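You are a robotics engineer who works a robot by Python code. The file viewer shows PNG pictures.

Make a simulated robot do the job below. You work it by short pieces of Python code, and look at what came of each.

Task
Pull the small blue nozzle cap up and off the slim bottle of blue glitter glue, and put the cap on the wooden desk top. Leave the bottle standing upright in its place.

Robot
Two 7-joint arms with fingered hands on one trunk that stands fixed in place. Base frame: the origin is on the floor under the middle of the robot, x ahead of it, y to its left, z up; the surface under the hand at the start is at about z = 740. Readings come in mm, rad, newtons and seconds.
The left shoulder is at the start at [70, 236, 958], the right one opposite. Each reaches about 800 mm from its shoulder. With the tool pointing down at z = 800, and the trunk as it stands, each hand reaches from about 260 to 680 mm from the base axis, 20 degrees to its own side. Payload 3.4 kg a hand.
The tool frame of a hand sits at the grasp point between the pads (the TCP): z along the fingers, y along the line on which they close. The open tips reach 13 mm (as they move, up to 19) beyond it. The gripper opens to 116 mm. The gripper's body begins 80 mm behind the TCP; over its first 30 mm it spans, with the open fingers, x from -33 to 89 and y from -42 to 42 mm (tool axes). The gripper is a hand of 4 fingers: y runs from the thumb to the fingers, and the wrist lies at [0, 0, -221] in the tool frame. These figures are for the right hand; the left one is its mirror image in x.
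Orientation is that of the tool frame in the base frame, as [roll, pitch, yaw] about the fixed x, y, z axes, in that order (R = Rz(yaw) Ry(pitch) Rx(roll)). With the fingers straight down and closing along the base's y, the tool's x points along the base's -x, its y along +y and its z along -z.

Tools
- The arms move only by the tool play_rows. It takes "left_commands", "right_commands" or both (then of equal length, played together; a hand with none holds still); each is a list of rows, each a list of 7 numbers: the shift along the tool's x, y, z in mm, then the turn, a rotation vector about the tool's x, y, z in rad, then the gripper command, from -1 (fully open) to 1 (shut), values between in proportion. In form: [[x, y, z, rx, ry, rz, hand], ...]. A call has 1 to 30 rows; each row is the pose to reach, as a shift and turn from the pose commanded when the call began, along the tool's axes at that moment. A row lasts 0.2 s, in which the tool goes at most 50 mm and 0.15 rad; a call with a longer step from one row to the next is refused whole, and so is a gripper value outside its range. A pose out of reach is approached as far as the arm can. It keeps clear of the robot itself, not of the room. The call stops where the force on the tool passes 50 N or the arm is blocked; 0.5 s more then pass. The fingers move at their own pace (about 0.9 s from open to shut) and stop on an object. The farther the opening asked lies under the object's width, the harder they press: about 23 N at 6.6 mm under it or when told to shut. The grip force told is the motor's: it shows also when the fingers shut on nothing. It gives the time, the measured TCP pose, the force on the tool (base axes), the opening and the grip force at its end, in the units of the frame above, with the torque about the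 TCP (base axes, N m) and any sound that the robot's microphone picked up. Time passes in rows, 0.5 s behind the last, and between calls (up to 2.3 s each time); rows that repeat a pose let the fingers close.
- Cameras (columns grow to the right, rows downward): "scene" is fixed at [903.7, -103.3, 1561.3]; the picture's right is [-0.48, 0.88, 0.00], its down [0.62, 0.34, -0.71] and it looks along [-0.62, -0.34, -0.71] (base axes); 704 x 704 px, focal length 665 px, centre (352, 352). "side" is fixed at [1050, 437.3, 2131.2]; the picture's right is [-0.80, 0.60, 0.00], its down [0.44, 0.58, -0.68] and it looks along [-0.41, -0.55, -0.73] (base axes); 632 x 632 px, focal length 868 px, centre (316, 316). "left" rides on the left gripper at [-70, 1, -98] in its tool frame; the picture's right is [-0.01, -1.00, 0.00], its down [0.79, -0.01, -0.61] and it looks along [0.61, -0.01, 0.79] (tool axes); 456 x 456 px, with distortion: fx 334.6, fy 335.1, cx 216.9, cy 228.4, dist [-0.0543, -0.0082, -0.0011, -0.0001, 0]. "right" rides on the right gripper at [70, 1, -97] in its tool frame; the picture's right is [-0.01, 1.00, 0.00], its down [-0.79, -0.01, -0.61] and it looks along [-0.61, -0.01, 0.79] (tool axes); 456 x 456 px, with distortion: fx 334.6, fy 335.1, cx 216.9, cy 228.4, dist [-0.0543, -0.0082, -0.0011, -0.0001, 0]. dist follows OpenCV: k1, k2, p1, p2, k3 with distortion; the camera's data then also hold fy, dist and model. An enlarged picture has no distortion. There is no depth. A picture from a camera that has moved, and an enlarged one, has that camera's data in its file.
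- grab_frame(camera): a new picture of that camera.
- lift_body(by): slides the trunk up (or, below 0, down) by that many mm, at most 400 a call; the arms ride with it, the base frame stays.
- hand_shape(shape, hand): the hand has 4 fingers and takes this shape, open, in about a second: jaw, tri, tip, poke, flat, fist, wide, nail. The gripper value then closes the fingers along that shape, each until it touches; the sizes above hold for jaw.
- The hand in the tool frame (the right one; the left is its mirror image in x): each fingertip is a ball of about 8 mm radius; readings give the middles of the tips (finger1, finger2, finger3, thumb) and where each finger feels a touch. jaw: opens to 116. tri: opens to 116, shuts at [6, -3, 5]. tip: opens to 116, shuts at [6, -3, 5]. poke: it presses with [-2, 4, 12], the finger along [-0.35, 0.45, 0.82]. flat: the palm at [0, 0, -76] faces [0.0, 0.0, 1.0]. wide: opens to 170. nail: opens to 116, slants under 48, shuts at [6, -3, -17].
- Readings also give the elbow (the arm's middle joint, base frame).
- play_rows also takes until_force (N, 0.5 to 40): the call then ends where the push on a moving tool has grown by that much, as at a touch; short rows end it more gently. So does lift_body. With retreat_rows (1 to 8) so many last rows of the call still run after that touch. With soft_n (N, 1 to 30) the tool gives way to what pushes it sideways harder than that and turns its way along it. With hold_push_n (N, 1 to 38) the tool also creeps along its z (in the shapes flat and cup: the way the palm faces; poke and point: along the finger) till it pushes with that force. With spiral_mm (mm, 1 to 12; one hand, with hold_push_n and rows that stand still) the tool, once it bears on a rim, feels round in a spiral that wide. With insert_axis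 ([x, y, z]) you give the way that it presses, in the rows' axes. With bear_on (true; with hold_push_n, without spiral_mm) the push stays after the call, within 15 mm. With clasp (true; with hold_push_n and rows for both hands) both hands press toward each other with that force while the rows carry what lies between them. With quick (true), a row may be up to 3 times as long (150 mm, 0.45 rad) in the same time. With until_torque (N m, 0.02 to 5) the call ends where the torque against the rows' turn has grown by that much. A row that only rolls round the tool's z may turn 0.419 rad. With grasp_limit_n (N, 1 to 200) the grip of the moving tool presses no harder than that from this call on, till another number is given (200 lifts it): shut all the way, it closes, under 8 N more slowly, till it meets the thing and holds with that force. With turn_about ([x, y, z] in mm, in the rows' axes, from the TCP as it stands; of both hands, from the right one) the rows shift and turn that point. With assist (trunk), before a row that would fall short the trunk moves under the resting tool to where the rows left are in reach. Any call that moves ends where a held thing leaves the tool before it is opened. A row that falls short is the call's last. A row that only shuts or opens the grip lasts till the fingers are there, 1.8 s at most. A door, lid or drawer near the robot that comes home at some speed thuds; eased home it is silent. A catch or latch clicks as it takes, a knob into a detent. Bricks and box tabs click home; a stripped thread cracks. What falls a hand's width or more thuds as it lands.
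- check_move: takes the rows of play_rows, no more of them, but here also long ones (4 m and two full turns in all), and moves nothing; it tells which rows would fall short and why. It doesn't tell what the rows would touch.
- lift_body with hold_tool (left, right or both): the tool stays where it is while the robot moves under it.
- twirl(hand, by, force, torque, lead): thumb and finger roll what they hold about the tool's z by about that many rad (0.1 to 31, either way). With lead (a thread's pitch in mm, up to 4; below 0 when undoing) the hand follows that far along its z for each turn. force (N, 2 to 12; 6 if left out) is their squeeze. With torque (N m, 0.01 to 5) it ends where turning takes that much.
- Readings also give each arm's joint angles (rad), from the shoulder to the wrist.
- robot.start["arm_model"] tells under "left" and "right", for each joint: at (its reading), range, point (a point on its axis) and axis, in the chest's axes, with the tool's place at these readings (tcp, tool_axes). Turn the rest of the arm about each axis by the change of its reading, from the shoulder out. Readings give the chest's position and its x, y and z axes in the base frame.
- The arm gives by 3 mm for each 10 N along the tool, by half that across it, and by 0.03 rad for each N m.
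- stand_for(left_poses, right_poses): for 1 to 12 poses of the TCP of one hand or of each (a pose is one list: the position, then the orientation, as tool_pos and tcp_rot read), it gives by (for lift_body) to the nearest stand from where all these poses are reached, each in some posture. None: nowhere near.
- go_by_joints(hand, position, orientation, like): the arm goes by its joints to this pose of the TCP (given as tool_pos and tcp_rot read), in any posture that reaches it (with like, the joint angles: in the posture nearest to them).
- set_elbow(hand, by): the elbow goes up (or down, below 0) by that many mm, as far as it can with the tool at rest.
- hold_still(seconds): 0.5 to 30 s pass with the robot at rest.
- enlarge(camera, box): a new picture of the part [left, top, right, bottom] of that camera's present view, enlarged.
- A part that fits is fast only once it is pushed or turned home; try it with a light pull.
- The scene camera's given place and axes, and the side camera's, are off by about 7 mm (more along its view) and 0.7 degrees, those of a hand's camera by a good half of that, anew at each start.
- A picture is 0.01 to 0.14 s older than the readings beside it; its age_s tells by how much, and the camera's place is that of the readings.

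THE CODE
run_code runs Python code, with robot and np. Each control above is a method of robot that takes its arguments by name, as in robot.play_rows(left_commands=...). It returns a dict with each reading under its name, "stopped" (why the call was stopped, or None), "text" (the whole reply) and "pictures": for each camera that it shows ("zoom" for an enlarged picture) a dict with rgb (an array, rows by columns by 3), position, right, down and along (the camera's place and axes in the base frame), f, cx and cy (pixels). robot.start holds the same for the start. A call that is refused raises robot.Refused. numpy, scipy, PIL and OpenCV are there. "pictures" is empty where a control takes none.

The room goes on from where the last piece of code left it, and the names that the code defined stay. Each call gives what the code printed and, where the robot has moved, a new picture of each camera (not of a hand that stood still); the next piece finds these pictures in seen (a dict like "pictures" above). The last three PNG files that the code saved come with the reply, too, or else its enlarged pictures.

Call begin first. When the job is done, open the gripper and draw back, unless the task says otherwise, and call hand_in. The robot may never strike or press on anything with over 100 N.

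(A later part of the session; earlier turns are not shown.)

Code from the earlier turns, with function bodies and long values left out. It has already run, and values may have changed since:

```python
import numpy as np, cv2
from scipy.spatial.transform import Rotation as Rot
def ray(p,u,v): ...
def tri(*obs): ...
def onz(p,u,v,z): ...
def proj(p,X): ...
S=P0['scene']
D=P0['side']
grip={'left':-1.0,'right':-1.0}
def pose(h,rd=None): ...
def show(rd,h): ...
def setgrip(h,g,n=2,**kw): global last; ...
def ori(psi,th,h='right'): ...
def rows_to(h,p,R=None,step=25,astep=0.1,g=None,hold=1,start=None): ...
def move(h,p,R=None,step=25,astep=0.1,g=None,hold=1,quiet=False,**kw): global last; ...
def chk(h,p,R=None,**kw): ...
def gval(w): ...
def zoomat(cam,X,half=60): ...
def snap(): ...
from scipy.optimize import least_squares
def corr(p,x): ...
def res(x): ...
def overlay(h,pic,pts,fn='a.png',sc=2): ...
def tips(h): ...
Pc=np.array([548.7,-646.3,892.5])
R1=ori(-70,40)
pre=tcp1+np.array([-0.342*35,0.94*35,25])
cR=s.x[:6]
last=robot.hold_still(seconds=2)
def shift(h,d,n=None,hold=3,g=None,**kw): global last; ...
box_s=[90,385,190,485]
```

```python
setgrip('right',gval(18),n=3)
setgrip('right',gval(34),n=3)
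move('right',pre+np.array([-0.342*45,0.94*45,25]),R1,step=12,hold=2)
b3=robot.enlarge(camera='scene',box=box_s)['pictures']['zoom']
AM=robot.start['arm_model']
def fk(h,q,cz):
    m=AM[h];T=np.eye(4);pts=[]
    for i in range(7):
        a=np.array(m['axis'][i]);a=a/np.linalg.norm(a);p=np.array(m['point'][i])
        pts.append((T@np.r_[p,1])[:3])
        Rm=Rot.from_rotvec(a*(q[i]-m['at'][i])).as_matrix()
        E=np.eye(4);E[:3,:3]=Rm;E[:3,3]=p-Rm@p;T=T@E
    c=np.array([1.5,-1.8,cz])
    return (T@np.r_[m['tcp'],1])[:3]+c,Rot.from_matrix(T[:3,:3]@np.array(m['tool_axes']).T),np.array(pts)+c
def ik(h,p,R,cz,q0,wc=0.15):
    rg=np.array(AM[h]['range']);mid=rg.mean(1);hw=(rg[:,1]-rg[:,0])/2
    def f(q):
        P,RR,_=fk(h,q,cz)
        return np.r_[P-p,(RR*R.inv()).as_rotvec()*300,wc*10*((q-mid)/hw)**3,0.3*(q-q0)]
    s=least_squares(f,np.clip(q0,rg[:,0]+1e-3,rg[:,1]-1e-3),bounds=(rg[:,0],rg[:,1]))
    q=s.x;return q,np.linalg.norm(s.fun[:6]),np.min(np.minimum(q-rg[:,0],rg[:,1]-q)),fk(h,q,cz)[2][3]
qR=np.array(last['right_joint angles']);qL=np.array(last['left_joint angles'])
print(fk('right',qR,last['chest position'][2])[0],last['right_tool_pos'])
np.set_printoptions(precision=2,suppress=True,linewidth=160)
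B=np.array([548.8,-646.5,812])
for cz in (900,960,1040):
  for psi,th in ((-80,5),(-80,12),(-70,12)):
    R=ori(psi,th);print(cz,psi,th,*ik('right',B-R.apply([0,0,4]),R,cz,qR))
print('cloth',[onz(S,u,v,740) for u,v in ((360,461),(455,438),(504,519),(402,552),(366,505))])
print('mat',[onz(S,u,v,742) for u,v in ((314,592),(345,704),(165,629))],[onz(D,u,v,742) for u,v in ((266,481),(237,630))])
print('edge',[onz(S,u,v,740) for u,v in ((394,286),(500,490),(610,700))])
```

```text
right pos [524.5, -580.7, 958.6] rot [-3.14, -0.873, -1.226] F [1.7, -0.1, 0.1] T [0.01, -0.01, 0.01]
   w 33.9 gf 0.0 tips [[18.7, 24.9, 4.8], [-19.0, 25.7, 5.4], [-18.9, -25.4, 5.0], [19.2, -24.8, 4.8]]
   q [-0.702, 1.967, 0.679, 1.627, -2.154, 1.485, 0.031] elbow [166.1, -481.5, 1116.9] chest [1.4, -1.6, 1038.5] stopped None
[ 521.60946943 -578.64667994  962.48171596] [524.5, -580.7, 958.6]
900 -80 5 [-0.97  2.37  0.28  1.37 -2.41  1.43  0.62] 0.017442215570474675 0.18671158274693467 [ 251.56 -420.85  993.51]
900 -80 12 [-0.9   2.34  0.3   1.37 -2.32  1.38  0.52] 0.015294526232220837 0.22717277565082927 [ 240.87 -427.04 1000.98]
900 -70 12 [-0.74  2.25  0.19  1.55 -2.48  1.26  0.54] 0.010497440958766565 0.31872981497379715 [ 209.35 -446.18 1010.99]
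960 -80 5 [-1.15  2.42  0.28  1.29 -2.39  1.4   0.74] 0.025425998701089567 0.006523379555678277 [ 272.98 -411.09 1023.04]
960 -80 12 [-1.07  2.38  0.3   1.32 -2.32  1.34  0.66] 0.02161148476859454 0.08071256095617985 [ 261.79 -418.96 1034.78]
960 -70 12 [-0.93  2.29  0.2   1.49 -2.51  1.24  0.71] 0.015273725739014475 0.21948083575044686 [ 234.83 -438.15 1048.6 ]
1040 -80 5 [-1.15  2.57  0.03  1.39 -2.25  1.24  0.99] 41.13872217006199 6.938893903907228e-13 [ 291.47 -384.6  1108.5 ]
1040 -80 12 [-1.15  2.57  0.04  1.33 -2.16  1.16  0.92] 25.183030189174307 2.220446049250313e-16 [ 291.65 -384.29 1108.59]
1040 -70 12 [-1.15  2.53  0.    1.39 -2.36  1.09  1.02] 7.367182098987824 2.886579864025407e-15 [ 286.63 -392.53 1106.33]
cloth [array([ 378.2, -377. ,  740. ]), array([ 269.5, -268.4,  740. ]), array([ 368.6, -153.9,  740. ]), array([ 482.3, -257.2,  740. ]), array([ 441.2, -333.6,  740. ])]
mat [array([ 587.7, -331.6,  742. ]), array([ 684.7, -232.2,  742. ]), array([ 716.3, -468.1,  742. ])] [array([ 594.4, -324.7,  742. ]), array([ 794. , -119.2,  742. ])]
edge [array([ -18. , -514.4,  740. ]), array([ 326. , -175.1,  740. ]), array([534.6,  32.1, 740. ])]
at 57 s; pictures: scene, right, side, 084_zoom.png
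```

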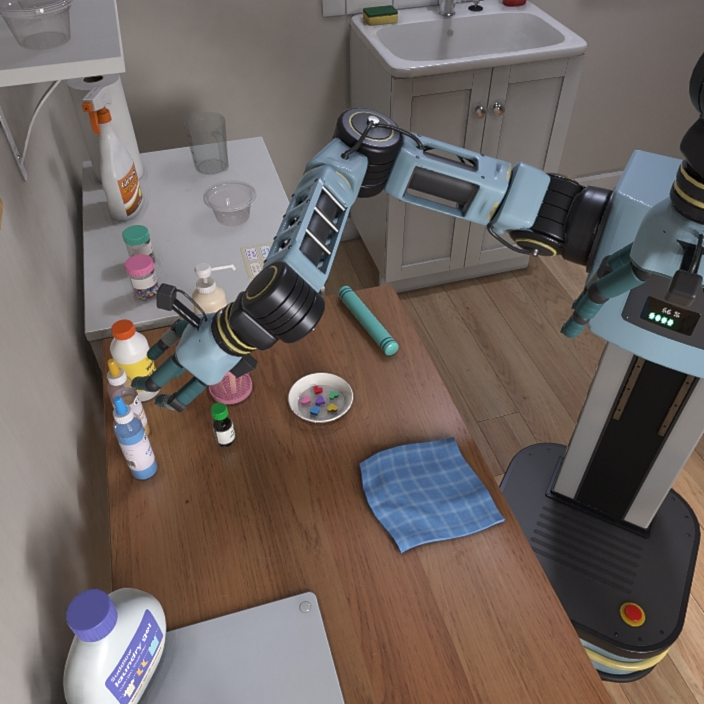

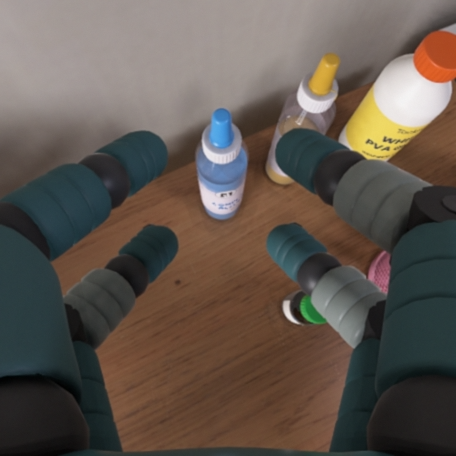

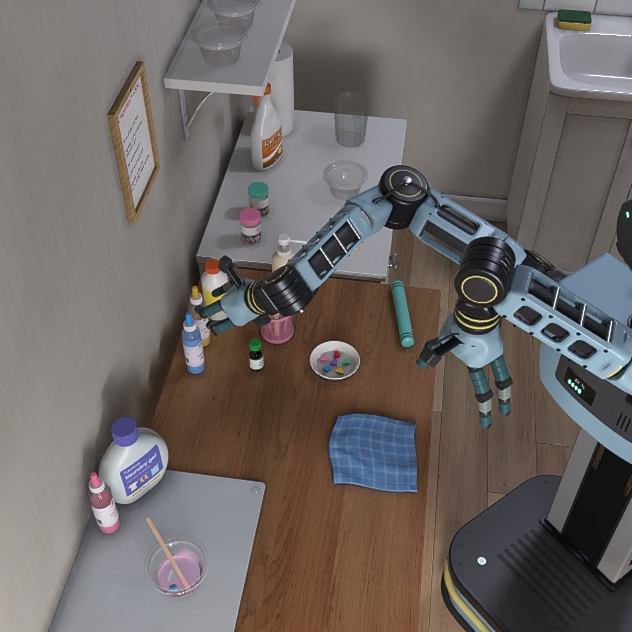

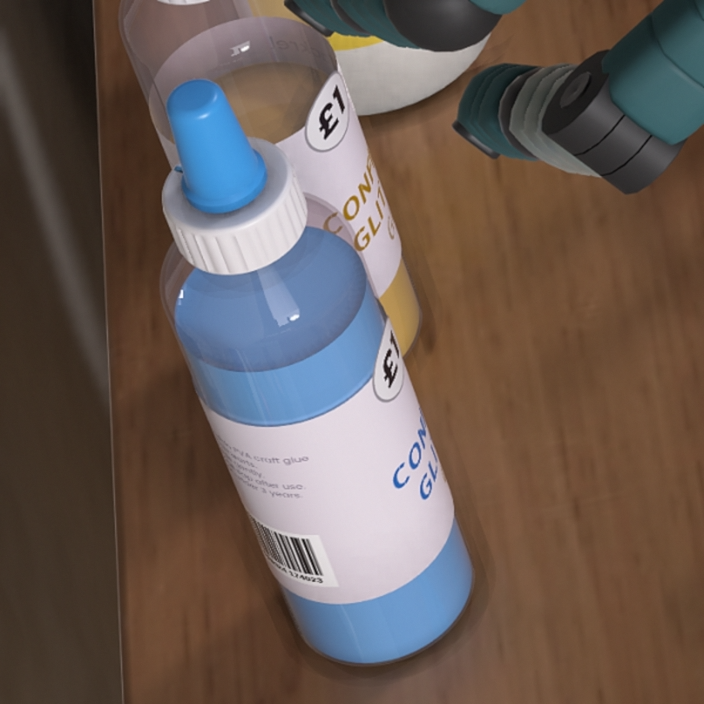

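```python
cz=890
rng=np.random.default_rng(0)
def sols(h,p,R,cz,n=14):
    rg=np.array(AM[h]['range']);out=[]
    for i in range(n):
        q,e,m,el=ik(h,p,R,cz,rng.uniform(rg[:,0],rg[:,1]))
        q,e,m,el=ik(h,p,R,cz,q)
        if e<1 and not any(np.abs(q-o[0]).max()<0.4 for o in out): out.append((q,m,el))
    return sorted(out,key=lambda o:-o[1])
q=qR.copy()
for p,psi in (([548.8,-646.5,810],-76),([535,-570,850],-70),([520,-470,860],-45),([510,-350,860],-10),([500,-230,850],20),([490,-170,830],40),([490,-170,830],55)):
    q,e,m,el=ik('right',np.array(p,float),ori(psi,8),cz,q);print('R',p,psi,q,round(e,1),round(m,2),el)
for P,psi,th in (([490,-170,912],-60,40),([490,-170,912],-80,40),([540,-160,753],-60,40),([540,-160,753],-45,40)):
    R=ori(psi,th,'left');t=np.array(P)-R.apply([19,0,5])
    print('L',P,psi,th,'from now',*ik('left',t,R,cz,qL))
    for o in sols('left',t,R,cz): print('     ',*o)
```

```text
R [548.8, -646.5, 810] -76 [-0.86  2.32  0.24  1.44 -2.44  1.36  0.57] 0.0 0.25 [ 232.54 -432.36  994.51]
R [535, -570, 850] -70 [-0.63  2.3   0.24  1.77 -2.47  1.51  0.54] 0.0 0.27 [ 201.94 -435.99 1026.13]
R [520, -470, 860] -45 [-0.27  2.18  0.07  2.24 -2.72  1.4   0.51] 0.0 0.14 [ 138.97 -460.05 1034.95]
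R [510, -350, 860] -10 [ 2.67  1.85 -2.57  2.5  -2.86  1.02 -0.4 ] 8.5 0.0 [  64.01 -503.63  826.14]
R [500, -230, 850] 20 [ 2.06  1.69 -2.09  2.51 -2.86  0.51 -0.31] 0.2 0.0 [  69.33 -510.91  874.8 ]
R [490, -170, 830] 40 [ 1.54  1.59 -1.66  2.4  -2.73  0.13 -0.48] 0.1 0.12 [  93.08 -510.38  887.89]
R [490, -170, 830] 55 [-0.26  2.06 -0.05  2.19 -2.12 -0.51 -0.9 ] 0.0 0.32 [ 129.5  -478.55 1006.49]
L [490, -170, 912] -60 40 from now [ 1.96  0.16 -1.45  1.46 -1.5   0.96 -1.19] 0.0014558041749267823 0.5636115688772007 [322.63 252.13 997.15]
      [ 1.92  0.16 -1.41  1.46 -1.54  0.99 -1.19] 0.5581879921791564 [326.15 250.8  988.66]
      [ 1.84  0.14 -1.31  1.46  1.52 -1.06  1.95] 0.5416539752636775 [332.45 246.78 971.1 ]
L [490, -170, 912] -80 40 from now [ 1.85  0.14 -1.36  1.28 -1.19  1.03 -1.79] 0.002802550494881714 0.539819950727989 [332.04 245.96 972.53]
      [ 1.84  0.14 -1.34  1.28 -1.21  1.04 -1.78] 0.5367284664123569 [333.03 245.23 969.39]
      [ 1.72  0.1  -1.18  1.28  1.76 -1.15  1.39] 0.49931027581956544 [339.81 236.35 942.83]
      [ 2.56 -0.1  -2.4   1.28 -2.73 -0.76  0.54] 0.13511239840192113 [ 235.03  189.67 1104.82]
L [540, -160, 753] -60 40 from now [ 1.64  0.2  -1.58  1.47 -1.76  0.74 -1.23] 0.002439973766413141 0.5988269263631464 [343.16 261.44 908.2 ]
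      [ 1.6   0.2  -1.54  1.47 -1.8   0.77 -1.24] 0.5984669348602842 [343.63 261.34 899.35]
      [ 1.35  0.15 -1.24  1.47  1.13 -0.98  1.81] 0.5539720801079051 [340.07 250.52 840.22]
L [540, -160, 753] -45 40 from now [ 1.72  0.14 -1.66  1.54 -2.04  0.83 -0.71] 0.004734111335275405 0.5447417410643944 [342.11 246.75 927.84]
      [ 1.68  0.15 -1.62  1.54 -2.07  0.87 -0.73] 0.5475091892598152 [343.27 247.41 918.09]
      [ 1.3   0.09 -1.21  1.54  0.81 -1.14  2.17] 0.48872861734551964 [337.73 232.86 827.17]
at 57 s; pictures: none, as the robot has not moved
```

```python
cz=890
path=[([548.8,-646.5,810],-76),([538,-600,835],-76),([555,-540,850],-60),([590,-470,860],-35),([600,-390,860],-10),([585,-300,860],15),([545,-220,850],38),([500,-170,840],55)]
q=np.array([-0.86,2.32,0.24,1.44,0.70,-1.36,-2.57])
for p,psi in path:
    q,e,m,el=ik('right',np.array(p,float),ori(psi,8),cz,q);print('R',p,psi,q,round(e,1),round(m,2),el,fk('right',q,cz)[2][5])
print('laundry',[onz(S,u,v,740) for u,v in ((165,629),(150,690))],[onz(D,u,v,740) for u,v in ((167,468),(140,500),(115,505))])
print('cup on mat',onz(D,178,575,745),'stick top',onz(D,149,519,860))
print(last['left_tool_pos'])
```

```text
R [548.8, -646.5, 810] -76 [-0.87  2.3   0.26  1.44  0.69 -1.37 -2.58] 0.0 0.26 [ 231.05 -434.85  992.05] [ 495.76 -433.77  840.83]
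R [538, -600, 835] -76 [-0.76  2.31  0.29  1.61  0.72 -1.51 -2.59] 0.0 0.25 [ 220.67 -432.47 1010.89] [ 484.96 -387.27  865.83]
R [555, -540, 850] -60 [-0.59  2.27  0.25  1.86  0.57 -1.43 -2.61] 0.0 0.3 [ 193.31 -441.66 1025.8 ] [ 445.39 -350.13  880.83]
R [590, -470, 860] -35 [-0.41  2.22  0.14  2.02  0.34 -1.11 -2.61] 0.0 0.34 [ 163.68 -451.27 1034.36] [ 410.41 -344.24  890.83]
R [600, -390, 860] -10 [-0.26  2.2  -0.01  2.11 -0.   -0.75 -2.47] 0.0 0.37 [ 139.36 -457.3  1038.94] [ 384.09 -351.92  890.83]
R [585, -300, 860] 15 [-0.18  2.11 -0.05  2.15 -0.54 -0.43 -2.17] 0.0 0.36 [ 123.68 -471.1  1023.43] [ 373.23 -356.73  890.84]
R [545, -220, 850] 38 [-0.56  1.65  0.5   2.15 -0.88  0.07 -2.24] 0.1 0.36 [ 109.82 -507.95  907.13] [ 372.18 -354.94  880.87]
R [500, -170, 840] 55 [-1.03  1.64  0.95  2.15 -0.19  0.32 -3.  ] 0.2 0.0 [ 114.88 -507.55  898.56] [ 374.15 -349.57  871.04]
laundry [array([ 715.9, -469. ,  740. ]), array([ 779.4, -438. ,  740. ])] [array([ 726.9, -461.5,  740. ]), array([ 801.5, -431.1,  740. ]), array([ 843.1, -449.3,  740. ])]
cup on mat [ 822.3 -259.3  745. ] stick top [ 828.6 -315.7  860. ]
[407.2, -67.5, 1160.1]
at 57 s; pictures: none, as the robot has not moved
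```

```python
chk('left',[430,80,1150],ori(-55,45,'left'))
move('left',[430,80,1150],ori(-55,45,'left'))
move('right',[540,-520,1030],ori(-55,40))
move('right',[600,-400,1090],ori(-15,35))
last=robot.lift_body(by=-150);show(last,'right');show(last,'left')
```

```text
every row is in reach
left fingertips at the last pose, as now bent (base frame): [[492.0, 105.0, 1159.0], [476.0, 127.0, 1132.0], [368.0, 51.0, 1132.0], [383.0, 29.0, 1159.0]]
left pos [427.2, 79.4, 1150.4] rot [3.14, 0.786, 2.178] F [-0.6, 0.5, -0.6] T [0.01, 0.0, 0.04]
   w 115.8 gf 0.0 tips [[-19.1, 65.7, 5.3], [19.3, 65.4, 4.6], [18.4, -65.8, 5.0], [-19.2, -66.6, 3.9]]
   q [2.33, 0.953, -1.531, 1.92, -1.012, 1.225, -1.408] elbow [197.8, 441.6, 1161.4] chest [1.7, -0.2, 1038.2] stopped None
right pos [540.3, -520.0, 1029.6] rot [3.138, -0.871, -0.959] F [-0.2, -0.2, 0.1] T [0.01, -0.03, 0.01]
   w 33.9 gf 0.0 tips [[18.7, 24.9, 4.8], [-19.0, 25.7, 5.4], [-18.9, -25.4, 5.0], [19.2, -24.8, 4.8]]
   q [-0.545, 1.984, 0.74, 1.723, -2.054, 1.487, -0.192] elbow [151.2, -478.3, 1133.5] chest [1.7, -0.3, 1038.2] stopped None
right pos [599.6, -399.0, 1088.4] rot [-3.137, -0.962, -0.263] F [-0.4, 0.3, -0.9] T [0.02, -0.04, -0.02]
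   w 33.9 gf 0.0 tips [[18.7, 24.9, 4.8], [-19.0, 25.7, 5.4], [-18.9, -25.4, 5.0], [19.2, -24.8, 4.8]]
   q [-0.529, 1.997, 0.873, 1.763, -1.85, 1.096, -0.688] elbow [155.9, -474.6, 1145.6] chest [2.3, -0.3, 1038.0] stopped None
right pos [600.7, -399.3, 940.1] rot [-3.137, -0.962, -0.263] F [0.1, -0.2, -0.4] T [0.0, -0.02, -0.01]
   w 33.9 gf 0.1 tips [[18.7, 24.9, 4.8], [-19.0, 25.7, 5.4], [-18.9, -25.4, 5.0], [19.2, -24.8, 4.8]]
   q [-0.538, 1.995, 0.883, 1.763, -1.854, 1.1, -0.689] elbow [152.7, -475.6, 994.7] chest [1.9, 0.2, 888.6] stopped None
left pos [426.0, 80.7, 1000.0] rot [3.141, 0.789, 2.177] F [-0.7, 0.6, 0.4] T [0.03, -0.01, -0.03]
   w 115.8 gf 0.1 tips [[-19.1, 65.7, 5.3], [19.3, 65.4, 4.6], [18.4, -65.8, 5.0], [-19.2, -66.6, 3.9]]
   q [2.337, 0.955, -1.539, 1.922, -1.009, 1.22, -1.41] elbow [199.4, 442.9, 1014.3] chest [1.9, 0.2, 888.6] stopped None
at 67 s; pictures: scene, right, left, side
```

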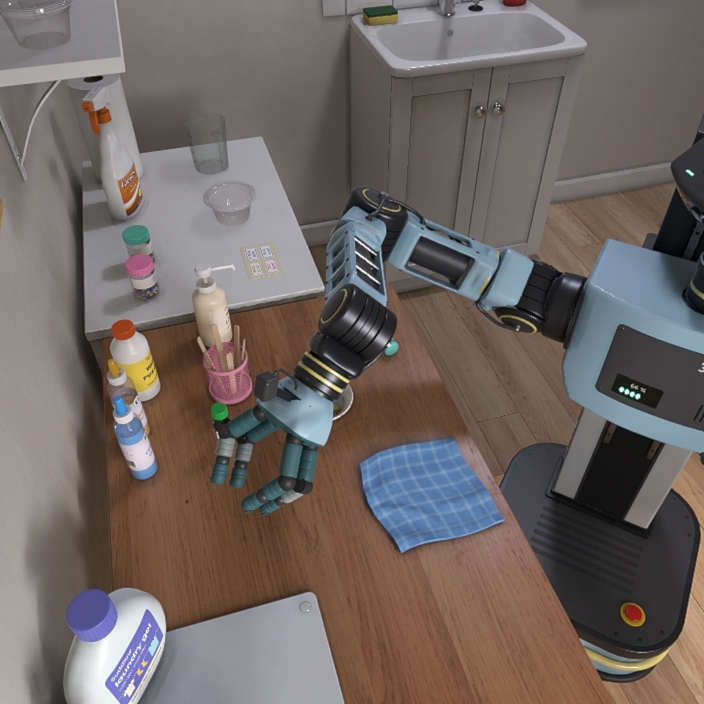

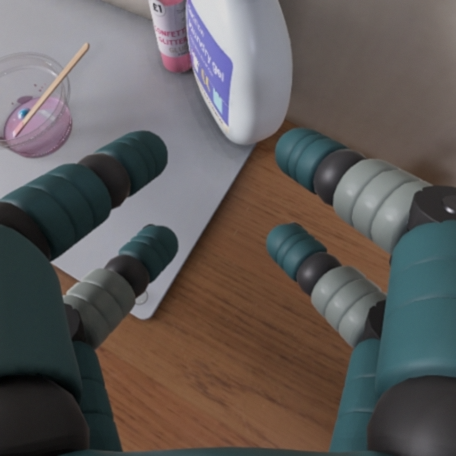

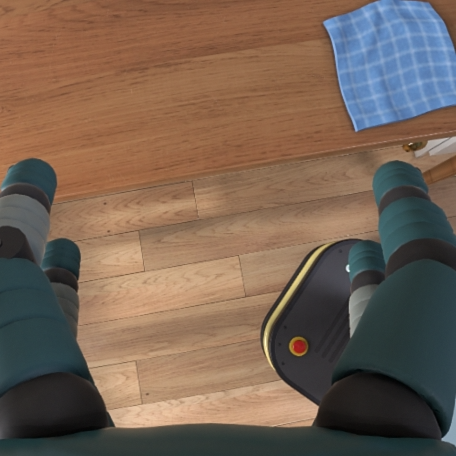

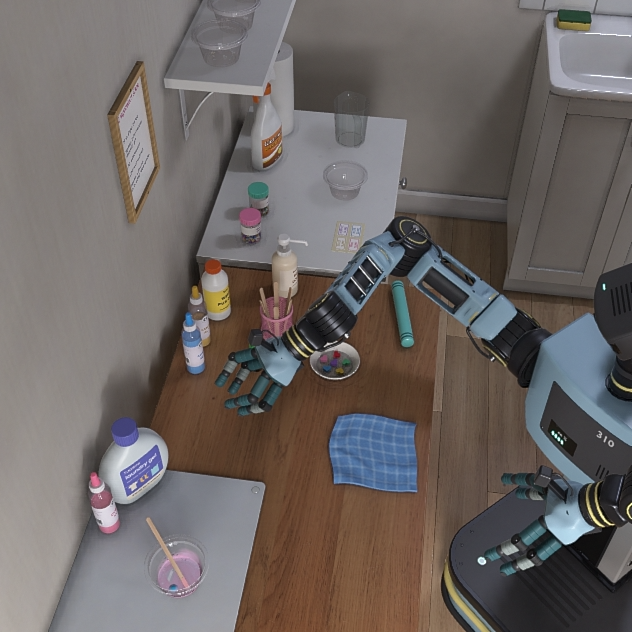

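```python
Rf=ori(12,12);pf=np.array([400,-350,1000])+Rf.apply([0,0,221])
chk('right',pf,Rf)
move('right',pf,Rf,hold=2)
q=np.array(last['right_joint angles']);ql=q.copy();ql[4]+=np.pi;ql[5]*=-1;ql[6]+=(-np.pi if q[6]>0 else np.pi)
print(q,ql)
qq=ik('right',pf,Rf,888.6,np.array([-0.2,2.15,0.2,2.0,0.5,-0.3,-2.7]),wc=0.02);print(qq)
```

```text
every row is in reach
right fingertips at the last pose, as now bent (base frame): [[625.0, -328.0, 971.0], [618.0, -330.0, 934.0], [607.0, -281.0, 934.0], [615.0, -279.0, 971.0]]
right pos [610.8, -304.6, 953.9] rot [3.139, -1.357, 0.209] F [-0.2, 0.7, 0.3] T [0.01, -0.01, 0.03]
   w 33.9 gf 0.1 tips [[18.7, 24.9, 4.8], [-19.0, 25.7, 5.4], [-18.9, -25.4, 5.0], [19.2, -24.8, 4.8]]
   q [-0.593, 1.82, 0.857, 1.984, -2.121, 0.524, -0.716] elbow [134.2, -493.6, 950.4] chest [1.9, 0.1, 888.7] stopped None
[-0.59  1.82  0.86  1.98 -2.12  0.52 -0.72] [-0.59  1.82  0.86  1.98  1.02 -0.52  2.43]
(array([-0.1 ,  2.29,  0.1 ,  1.98,  0.29, -0.19, -2.72]), np.float64(0.00024286203684870268), np.float64(0.2796472978998974), array([ 116.41, -440.61, 1067.41]))
at 69 s; pictures: scene, right, side
```

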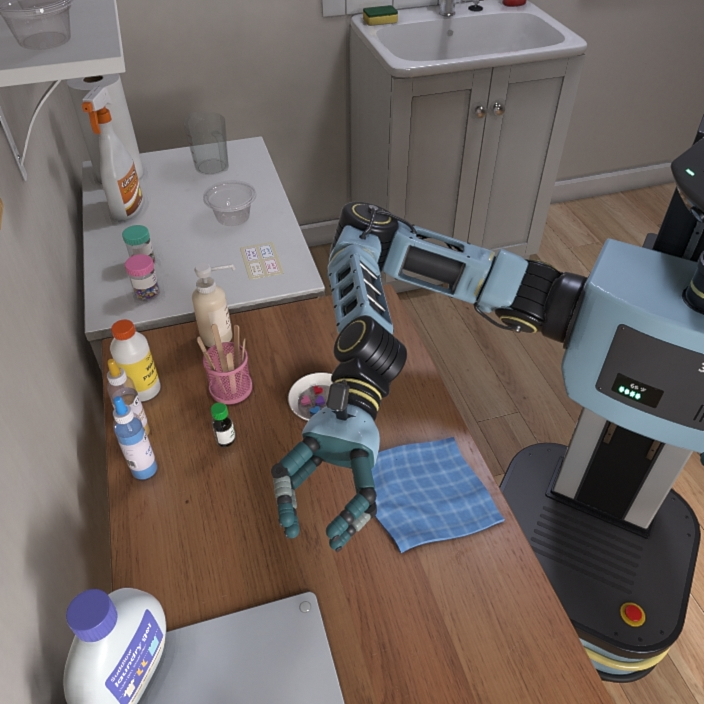

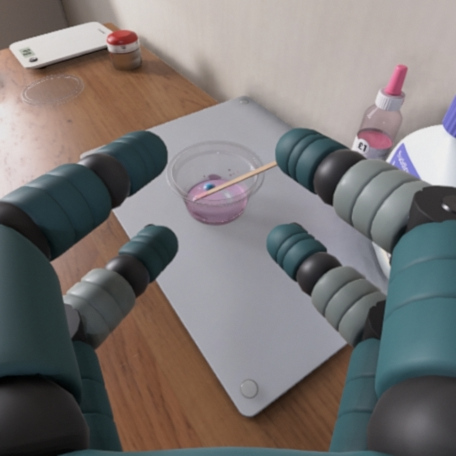

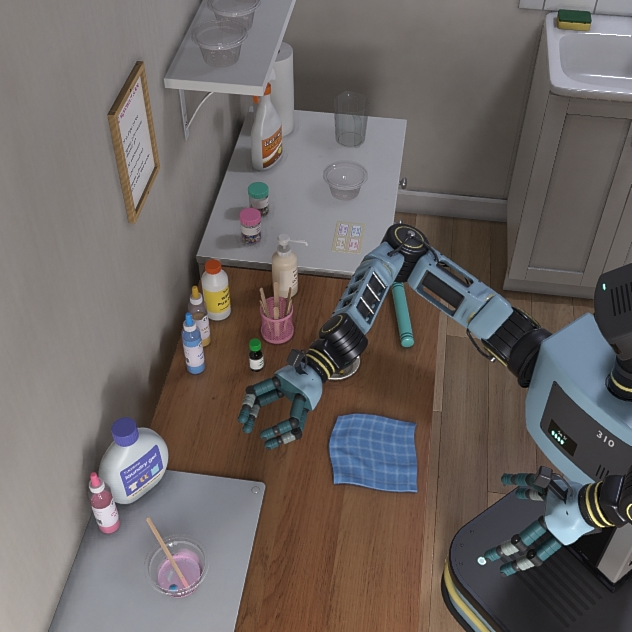

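```python
Rg=ori(0,8);pg=np.array([400,-350,965])+Rg.apply([0,0,221])
qq=ik('right',pg,Rg,888.6,np.array([-0.2,2.2,0.1,2.0,0.3,-0.5,-2.6]),wc=0.05);print(qq)
last=robot.go_by_joints(hand='right',position=[*map(float,pg)],orientation=[*map(float,Rg.as_euler('xyz'))],like=[*map(float,qq[0])])
show(last,'right')
def path_rows(h,way,step=20,astep=0.08,start=None):
    p0,R0=start or pose(h);rows=[];pa,Ra=p0,R0
    for p,R in way:
        p=np.array(p,float);rv=(Ra.inv()*R).as_rotvec()
        n=int(max(1,np.ceil(np.linalg.norm(p-pa)/step),np.ceil(np.linalg.norm(rv)/astep)))
        for i in range(1,n+1):
            pi=pa+(p-pa)*i/n;Ri=Ra*Rot.from_rotvec(rv*i/n)
            rows.append([*map(float,R0.inv().apply(pi-p0)),*map(float,(R0.inv()*Ri).as_rotvec()),float(grip[h])])
        pa,Ra=p,R
    return rows
def follow(h,way,step=20,astep=0.08,hold=1,check=True,**kw):
    global last
    rows=path_rows(h,way,step,astep);assert len(rows)+hold<=30,len(rows)
    if check:
        t=robot.check_move(**{h+'_commands':rows})['text']
        if not t.startswith('every row is in reach'):
            print('NOT RUN',t);return False
    last=robot.play_rows(**{h+'_commands':rows+[rows[-1]]*hold},**kw);show(last,h)
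    x=[l for l in last['text'].split('\n') if 'sound' in l or 'short' in l or 'hear' in l]
    if x:print(x)
    return True
TH=8
ok=follow('right',[([600,-390,860],ori(-10,TH))])
ok=ok and follow('right',[([585,-300,860],ori(15,TH)),([545,-220,850],ori(38,TH)),([500,-170,840],ori(55,TH))])
```

```text
(array([-0.16,  2.29,  0.06,  2.02,  0.12, -0.46, -2.53]), np.float64(0.0011200969534442533), np.float64(0.27952267214637017), array([ 126.02, -441.35, 1063.76]))
right pos [618.2, -351.0, 933.6] rot [-3.133, -1.432, -0.005] F [-1.0, 0.4, -0.8] T [0.01, -0.04, 0.05]
   w 34.2 gf 0.1 tips [[18.7, 24.9, 4.8], [-19.0, 25.7, 5.4], [-18.9, -25.4, 5.0], [19.2, -24.8, 4.8]]
   q [-0.138, 2.316, 0.035, 2.026, 0.073, -0.456, -2.461] elbow [123.6, -434.4, 1066.8] chest [2.0, 0.3, 888.3] stopped None
right pos [600.0, -387.6, 860.0] rot [3.14, -1.427, -0.178] F [1.1, -0.5, -0.2] T [0.02, -0.02, 0.0]
   w 34.2 gf 0.0 tips [[18.7, 24.9, 4.8], [-19.0, 25.7, 5.4], [-18.9, -25.4, 5.0], [19.2, -24.8, 4.8]]
   q [-0.25, 2.238, -0.023, 2.124, 0.007, -0.759, -2.443] elbow [142.7, -449.9, 1046.1] chest [1.7, -0.6, 888.0] stopped None
right pos [499.5, -172.5, 840.1] rot [3.107, -1.432, 0.991] F [-0.3, -0.7, 0.6] T [0.0, 0.01, -0.01]
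   w 34.2 gf 0.0 tips [[18.7, 24.9, 4.8], [-19.0, 25.7, 5.4], [-18.9, -25.4, 5.0], [19.2, -24.8, 4.8]]
   q [-0.726, 1.637, 0.653, 2.164, -0.166, 0.323, -3.021] elbow [112.2, -508.4, 900.1] chest [1.5, -0.6, 888.0] stopped None
at 77 s; pictures: scene, right, side
```

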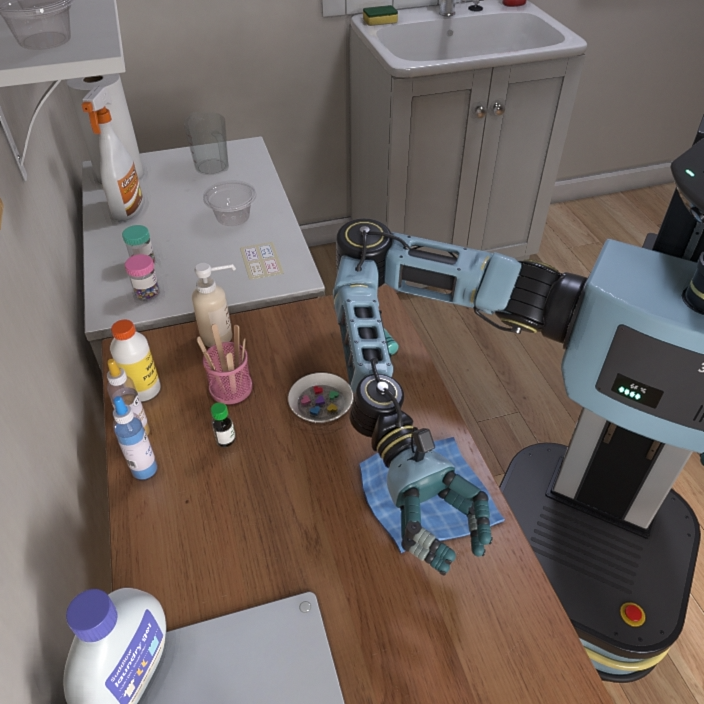

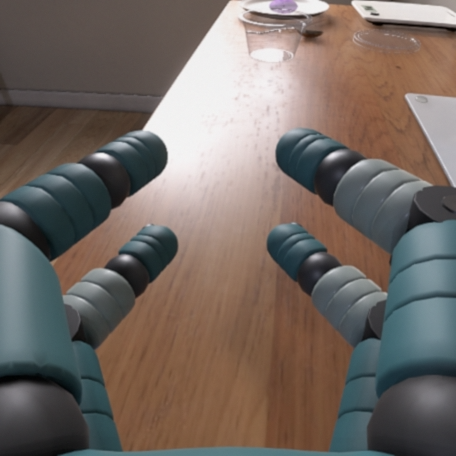

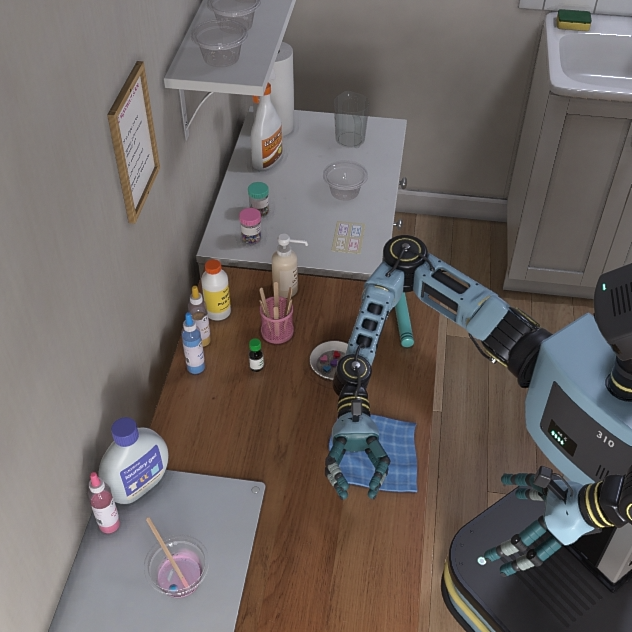

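```python
ok=follow('right',[([545,-220,850],ori(38,TH)),([585,-300,860],ori(15,TH)),([600,-390,860],ori(-10,TH))])
grip['right']=gval(62)
ok=ok and follow('right',[([590,-470,870],ori(-35,TH)),([555,-530,880],ori(-60,TH)),([532,-565,880],ori(-78,TH))])
za=corr(zoomat('right',[548.8,-646.5,850],110),cR)
print(proj(za,[548.7,-646.6,903.8]))
```

```text
right pos [602.0, -389.4, 858.3] rot [-3.126, -1.425, -0.183] F [-0.4, -0.3, 0.0] T [0.0, 0.0, -0.01]
   w 34.2 gf 0.1 tips [[18.7, 24.9, 4.8], [-19.0, 25.7, 5.4], [-18.9, -25.4, 5.0], [19.2, -24.8, 4.8]]
   q [-0.253, 2.327, -0.066, 2.112, -0.047, -0.737, -2.307] elbow [144.9, -434.3, 1060.6] chest [1.9, -1.2, 887.7] stopped None
right pos [529.6, -564.9, 881.1] rot [-3.127, -1.432, -1.379] F [0.9, -0.7, -0.1] T [0.03, 0.03, 0.03]
   w 61.0 gf 0.1 tips [[18.7, 39.3, 5.0], [-19.4, 37.9, 4.8], [-19.4, -39.3, 5.8], [19.0, -38.4, 5.2]]
   q [-0.644, 2.363, 0.325, 1.677, 0.813, -1.63, -2.656] elbow [213.0, -420.6, 1035.1] chest [1.9, 0.1, 889.6] stopped None
[235.41  26.85]
at 85 s; pictures: scene, right, side, 106_zoom.png
```

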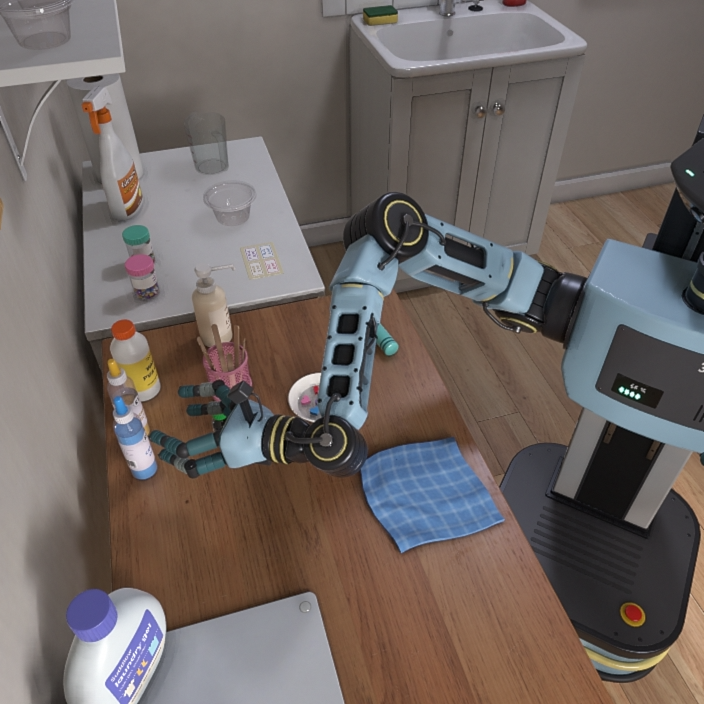

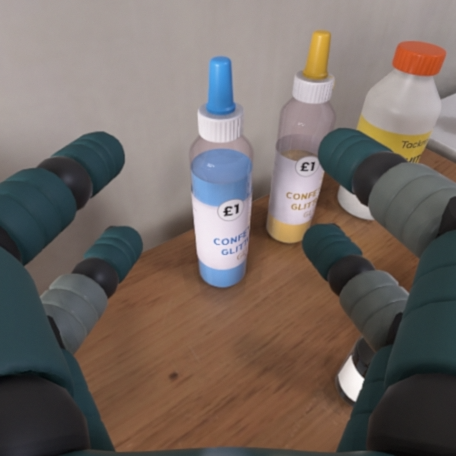

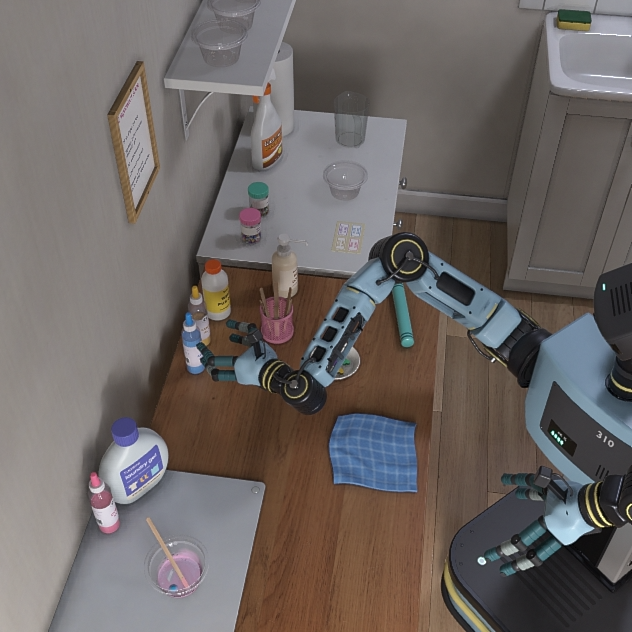

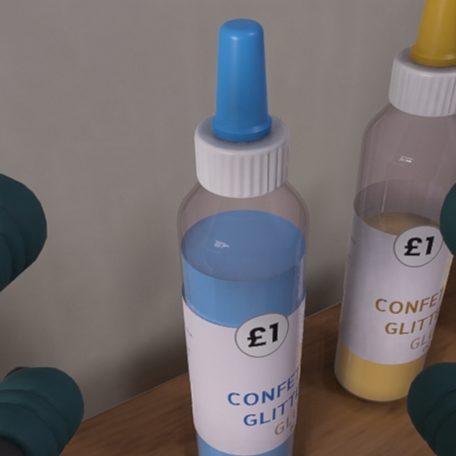

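```python
TH=6
Rb=ori(-78,TH)
Bc=np.array([548.0,-646.0,815])
tb=Bc-Rb.apply([0,0,4])
ok=follow('right',[(tb+[0,0,58],Rb)],step=10,until_force=4,hold=2)
za=corr(zoomat('right',[548,-646,860],130),cR)
print(proj(za,[548,-646,903.8]),proj(za,[548,-646,879]))
```

```text
right pos [549.7, -641.2, 873.9] rot [-3.139, -1.466, -1.363] F [0.2, -0.4, 0.6] T [-0.02, -0.01, 0.01]
   w 61.0 gf 0.0 tips [[18.7, 39.3, 5.0], [-19.4, 37.9, 4.8], [-19.4, -39.3, 5.8], [19.0, -38.4, 5.2]]
   q [-0.726, 2.327, 0.26, 1.45, 0.73, -1.426, -2.695] elbow [220.9, -432.8, 1017.0] chest [1.9, -0.1, 889.6] stopped None
[241.85  39.47] [239.98 155.05]
at 89 s; pictures: scene, right, side, 111_zoom.png
```

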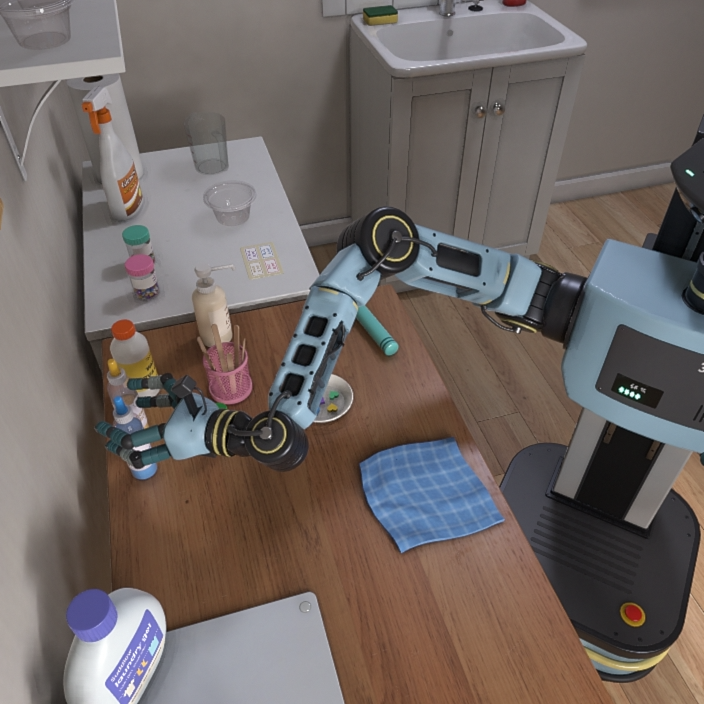

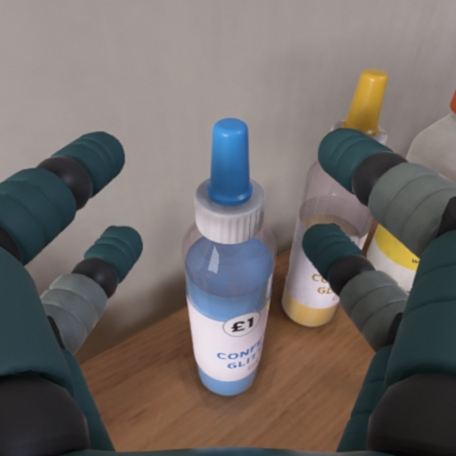

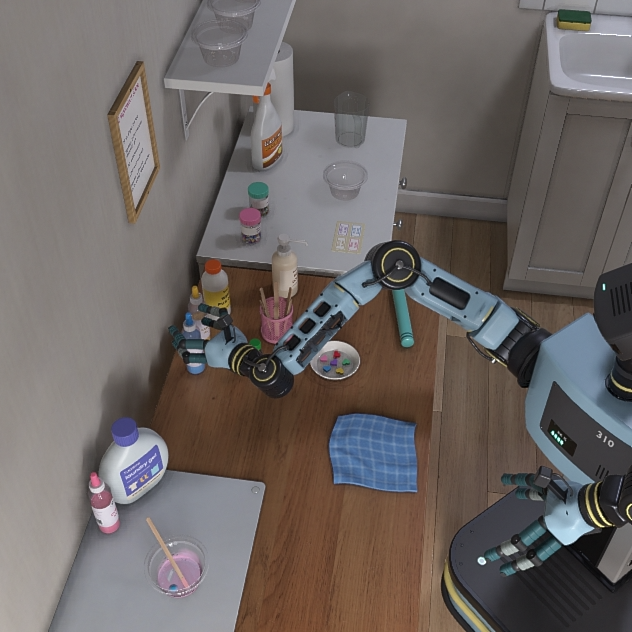

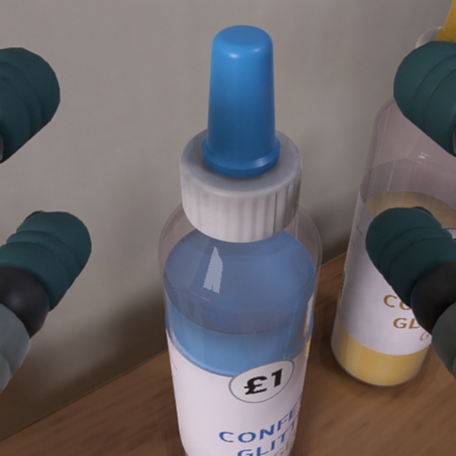

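```python
ok=follow('right',[(tb+[0,0,30],Rb),(tb,Rb)],step=8,until_force=4,hold=2)
print(tb,[t.round(1) for t in tips('right')])
zb=robot.enlarge(camera='scene',box=[90,370,310,530])
zc=robot.enlarge(camera='side',box=[160,290,320,420])
```

```text
right pos [546.8, -644.3, 816.2] rot [-3.14, -1.466, -1.361] F [0.0, -0.7, 0.1] T [0.01, 0.03, -0.02]
   w 61.0 gf 0.1 tips [[18.7, 39.3, 5.0], [-19.4, 37.9, 4.8], [-19.4, -39.3, 5.8], [19.0, -38.4, 5.2]]
   q [-0.864, 2.328, 0.257, 1.442, 0.7, -1.417, -2.562] elbow [233.2, -431.0, 991.2] chest [2.0, -0.2, 889.6] stopped None
[ 547.17 -642.11  815.42] [array([ 509.8, -659.3,  834.3]), array([ 510.3, -654.9,  796.4]), array([ 586. , -639.7,  796.3]), array([ 585.8, -643.2,  834.6])]
at 91 s; pictures: scene, right, side, 115_zoom.png, 116_zoom.png
```

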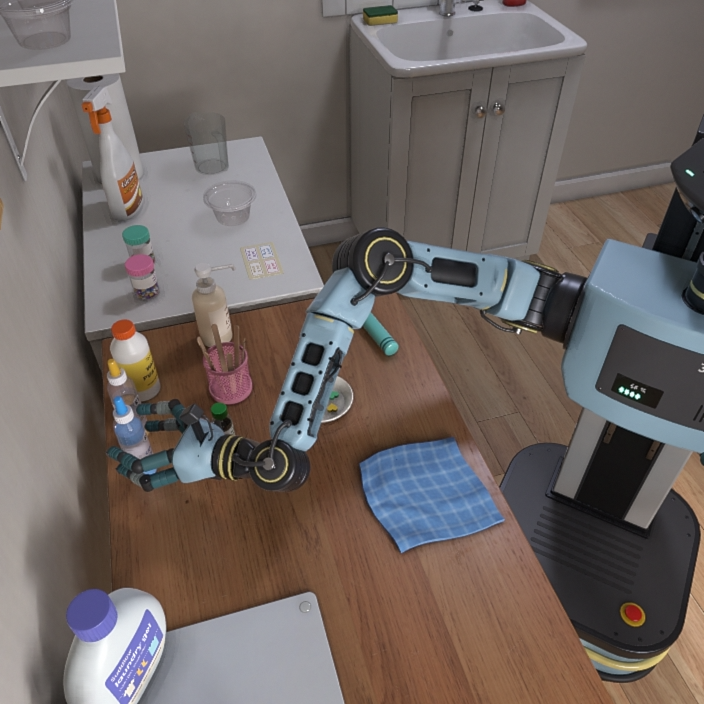

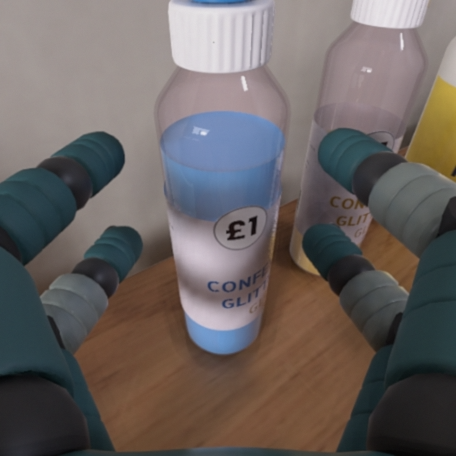

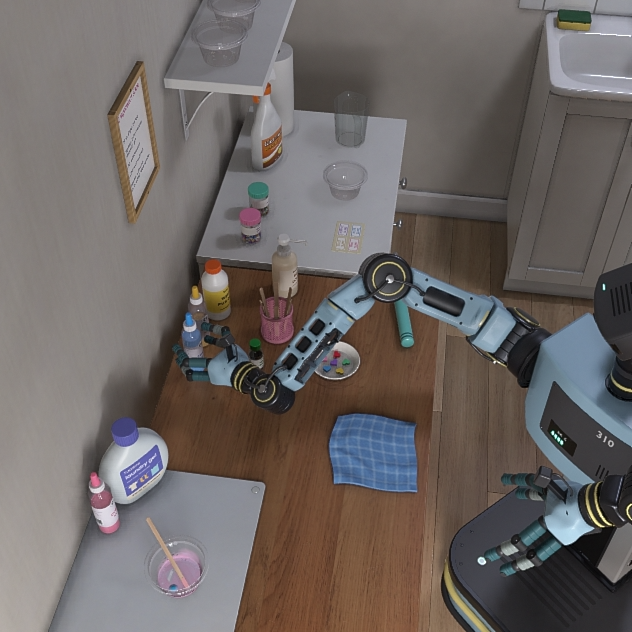

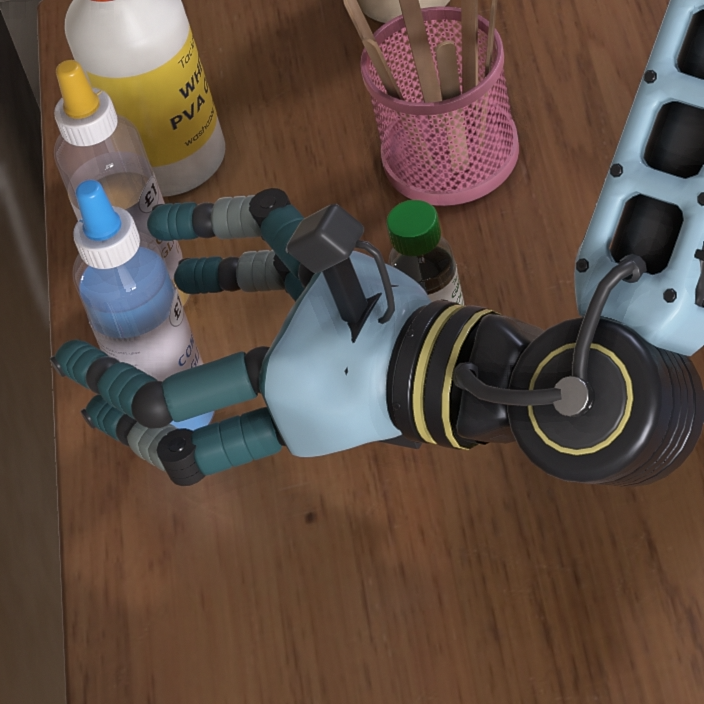

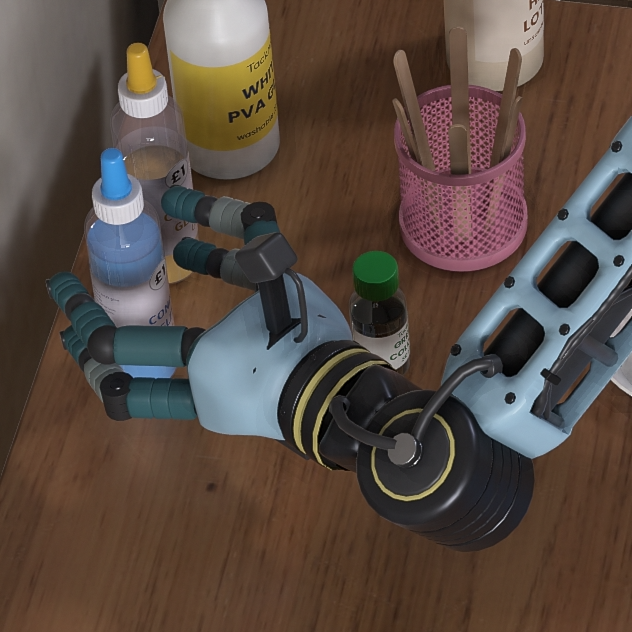

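```python
grip['right']=gval(46)
last=robot.play_rows(right_commands=[[0,0,-2,0,0,0,grip['right']]]*4);show(last,'right')
setgrip('right',1.0,n=4,grasp_limit_n=6);show(last,'right');print(last.get('right_mean force'))
setgrip('right',1.0,n=4,grasp_limit_n=14);show(last,'right');print(last.get('right_mean force'))
home=pose('right');print(home[0])
capT=home[1].inv().apply(np.array([548,-646,892.5])-home[0]);print('cap in tool',capT)
axT=home[1].inv().apply([0,0,1])
hold_pic=robot.grab_frame(camera='right')['pictures']['right']
b4=robot.enlarge(camera='scene',box=box_s)['pictures']['zoom']
```

```text
right pos [547.4, -639.7, 815.4] rot [-3.138, -1.466, -1.367] F [-0.1, -0.6, -0.6] T [-0.01, 0.0, 0.01]
   w 45.2 gf 0.1 tips [[19.0, 30.9, 3.9], [-19.5, 30.7, 4.2], [-18.3, -30.5, 5.1], [19.2, -30.9, 4.8]]
   q [-0.86, 2.33, 0.257, 1.45, 0.702, -1.424, -2.559] elbow [234.1, -429.6, 995.3] chest [1.9, -0.1, 889.6] stopped None
right pos [547.4, -639.6, 815.4] rot [-3.141, -1.466, -1.363] F [0.0, 0.5, 0.1] T [0.02, 0.02, -0.01]
   w 31.2 gf 5.7 tips [[19.3, 23.5, 5.2], [-19.1, 25.2, 5.4], [-19.4, -22.5, 5.0], [18.7, -22.9, 5.2]]
   q [-0.86, 2.33, 0.257, 1.45, 0.702, -1.424, -2.559] elbow [234.1, -429.6, 995.3] chest [1.9, -0.1, 889.6] stopped None
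    right_touch [[18.3, 19.7, 4.1], [-17.8, 18.8, 4.8], [-17.6, -17.0, 5.0], [18.9, -18.2, 5.4]]
[-0.03, -0.11, 0.16]
right pos [547.3, -639.7, 815.4] rot [3.139, -1.467, -1.359] F [-0.2, 0.1, 0.2] T [0.03, 0.04, 0.02]
   w 30.8 gf 14.3 tips [[19.3, 23.5, 5.2], [-19.1, 23.8, 4.8], [-18.9, -23.4, 4.4], [18.7, -22.9, 5.2]]
   q [-0.86, 2.33, 0.257, 1.45, 0.702, -1.424, -2.56] elbow [234.1, -429.6, 995.3] chest [1.9, -0.1, 889.6] stopped None
    right_touch [[17.8, 19.4, 3.9], [-17.9, 19.5, 5.4], [-19.3, -17.1, 5.1], [18.9, -17.9, 4.9]]
[-0.1, 0.02, 0.0]
[ 547.3 -639.7  815.4]
cap in tool [77.34  0.64 -1.71]
at 95 s; pictures: scene, right, side, 122_zoom.png
```

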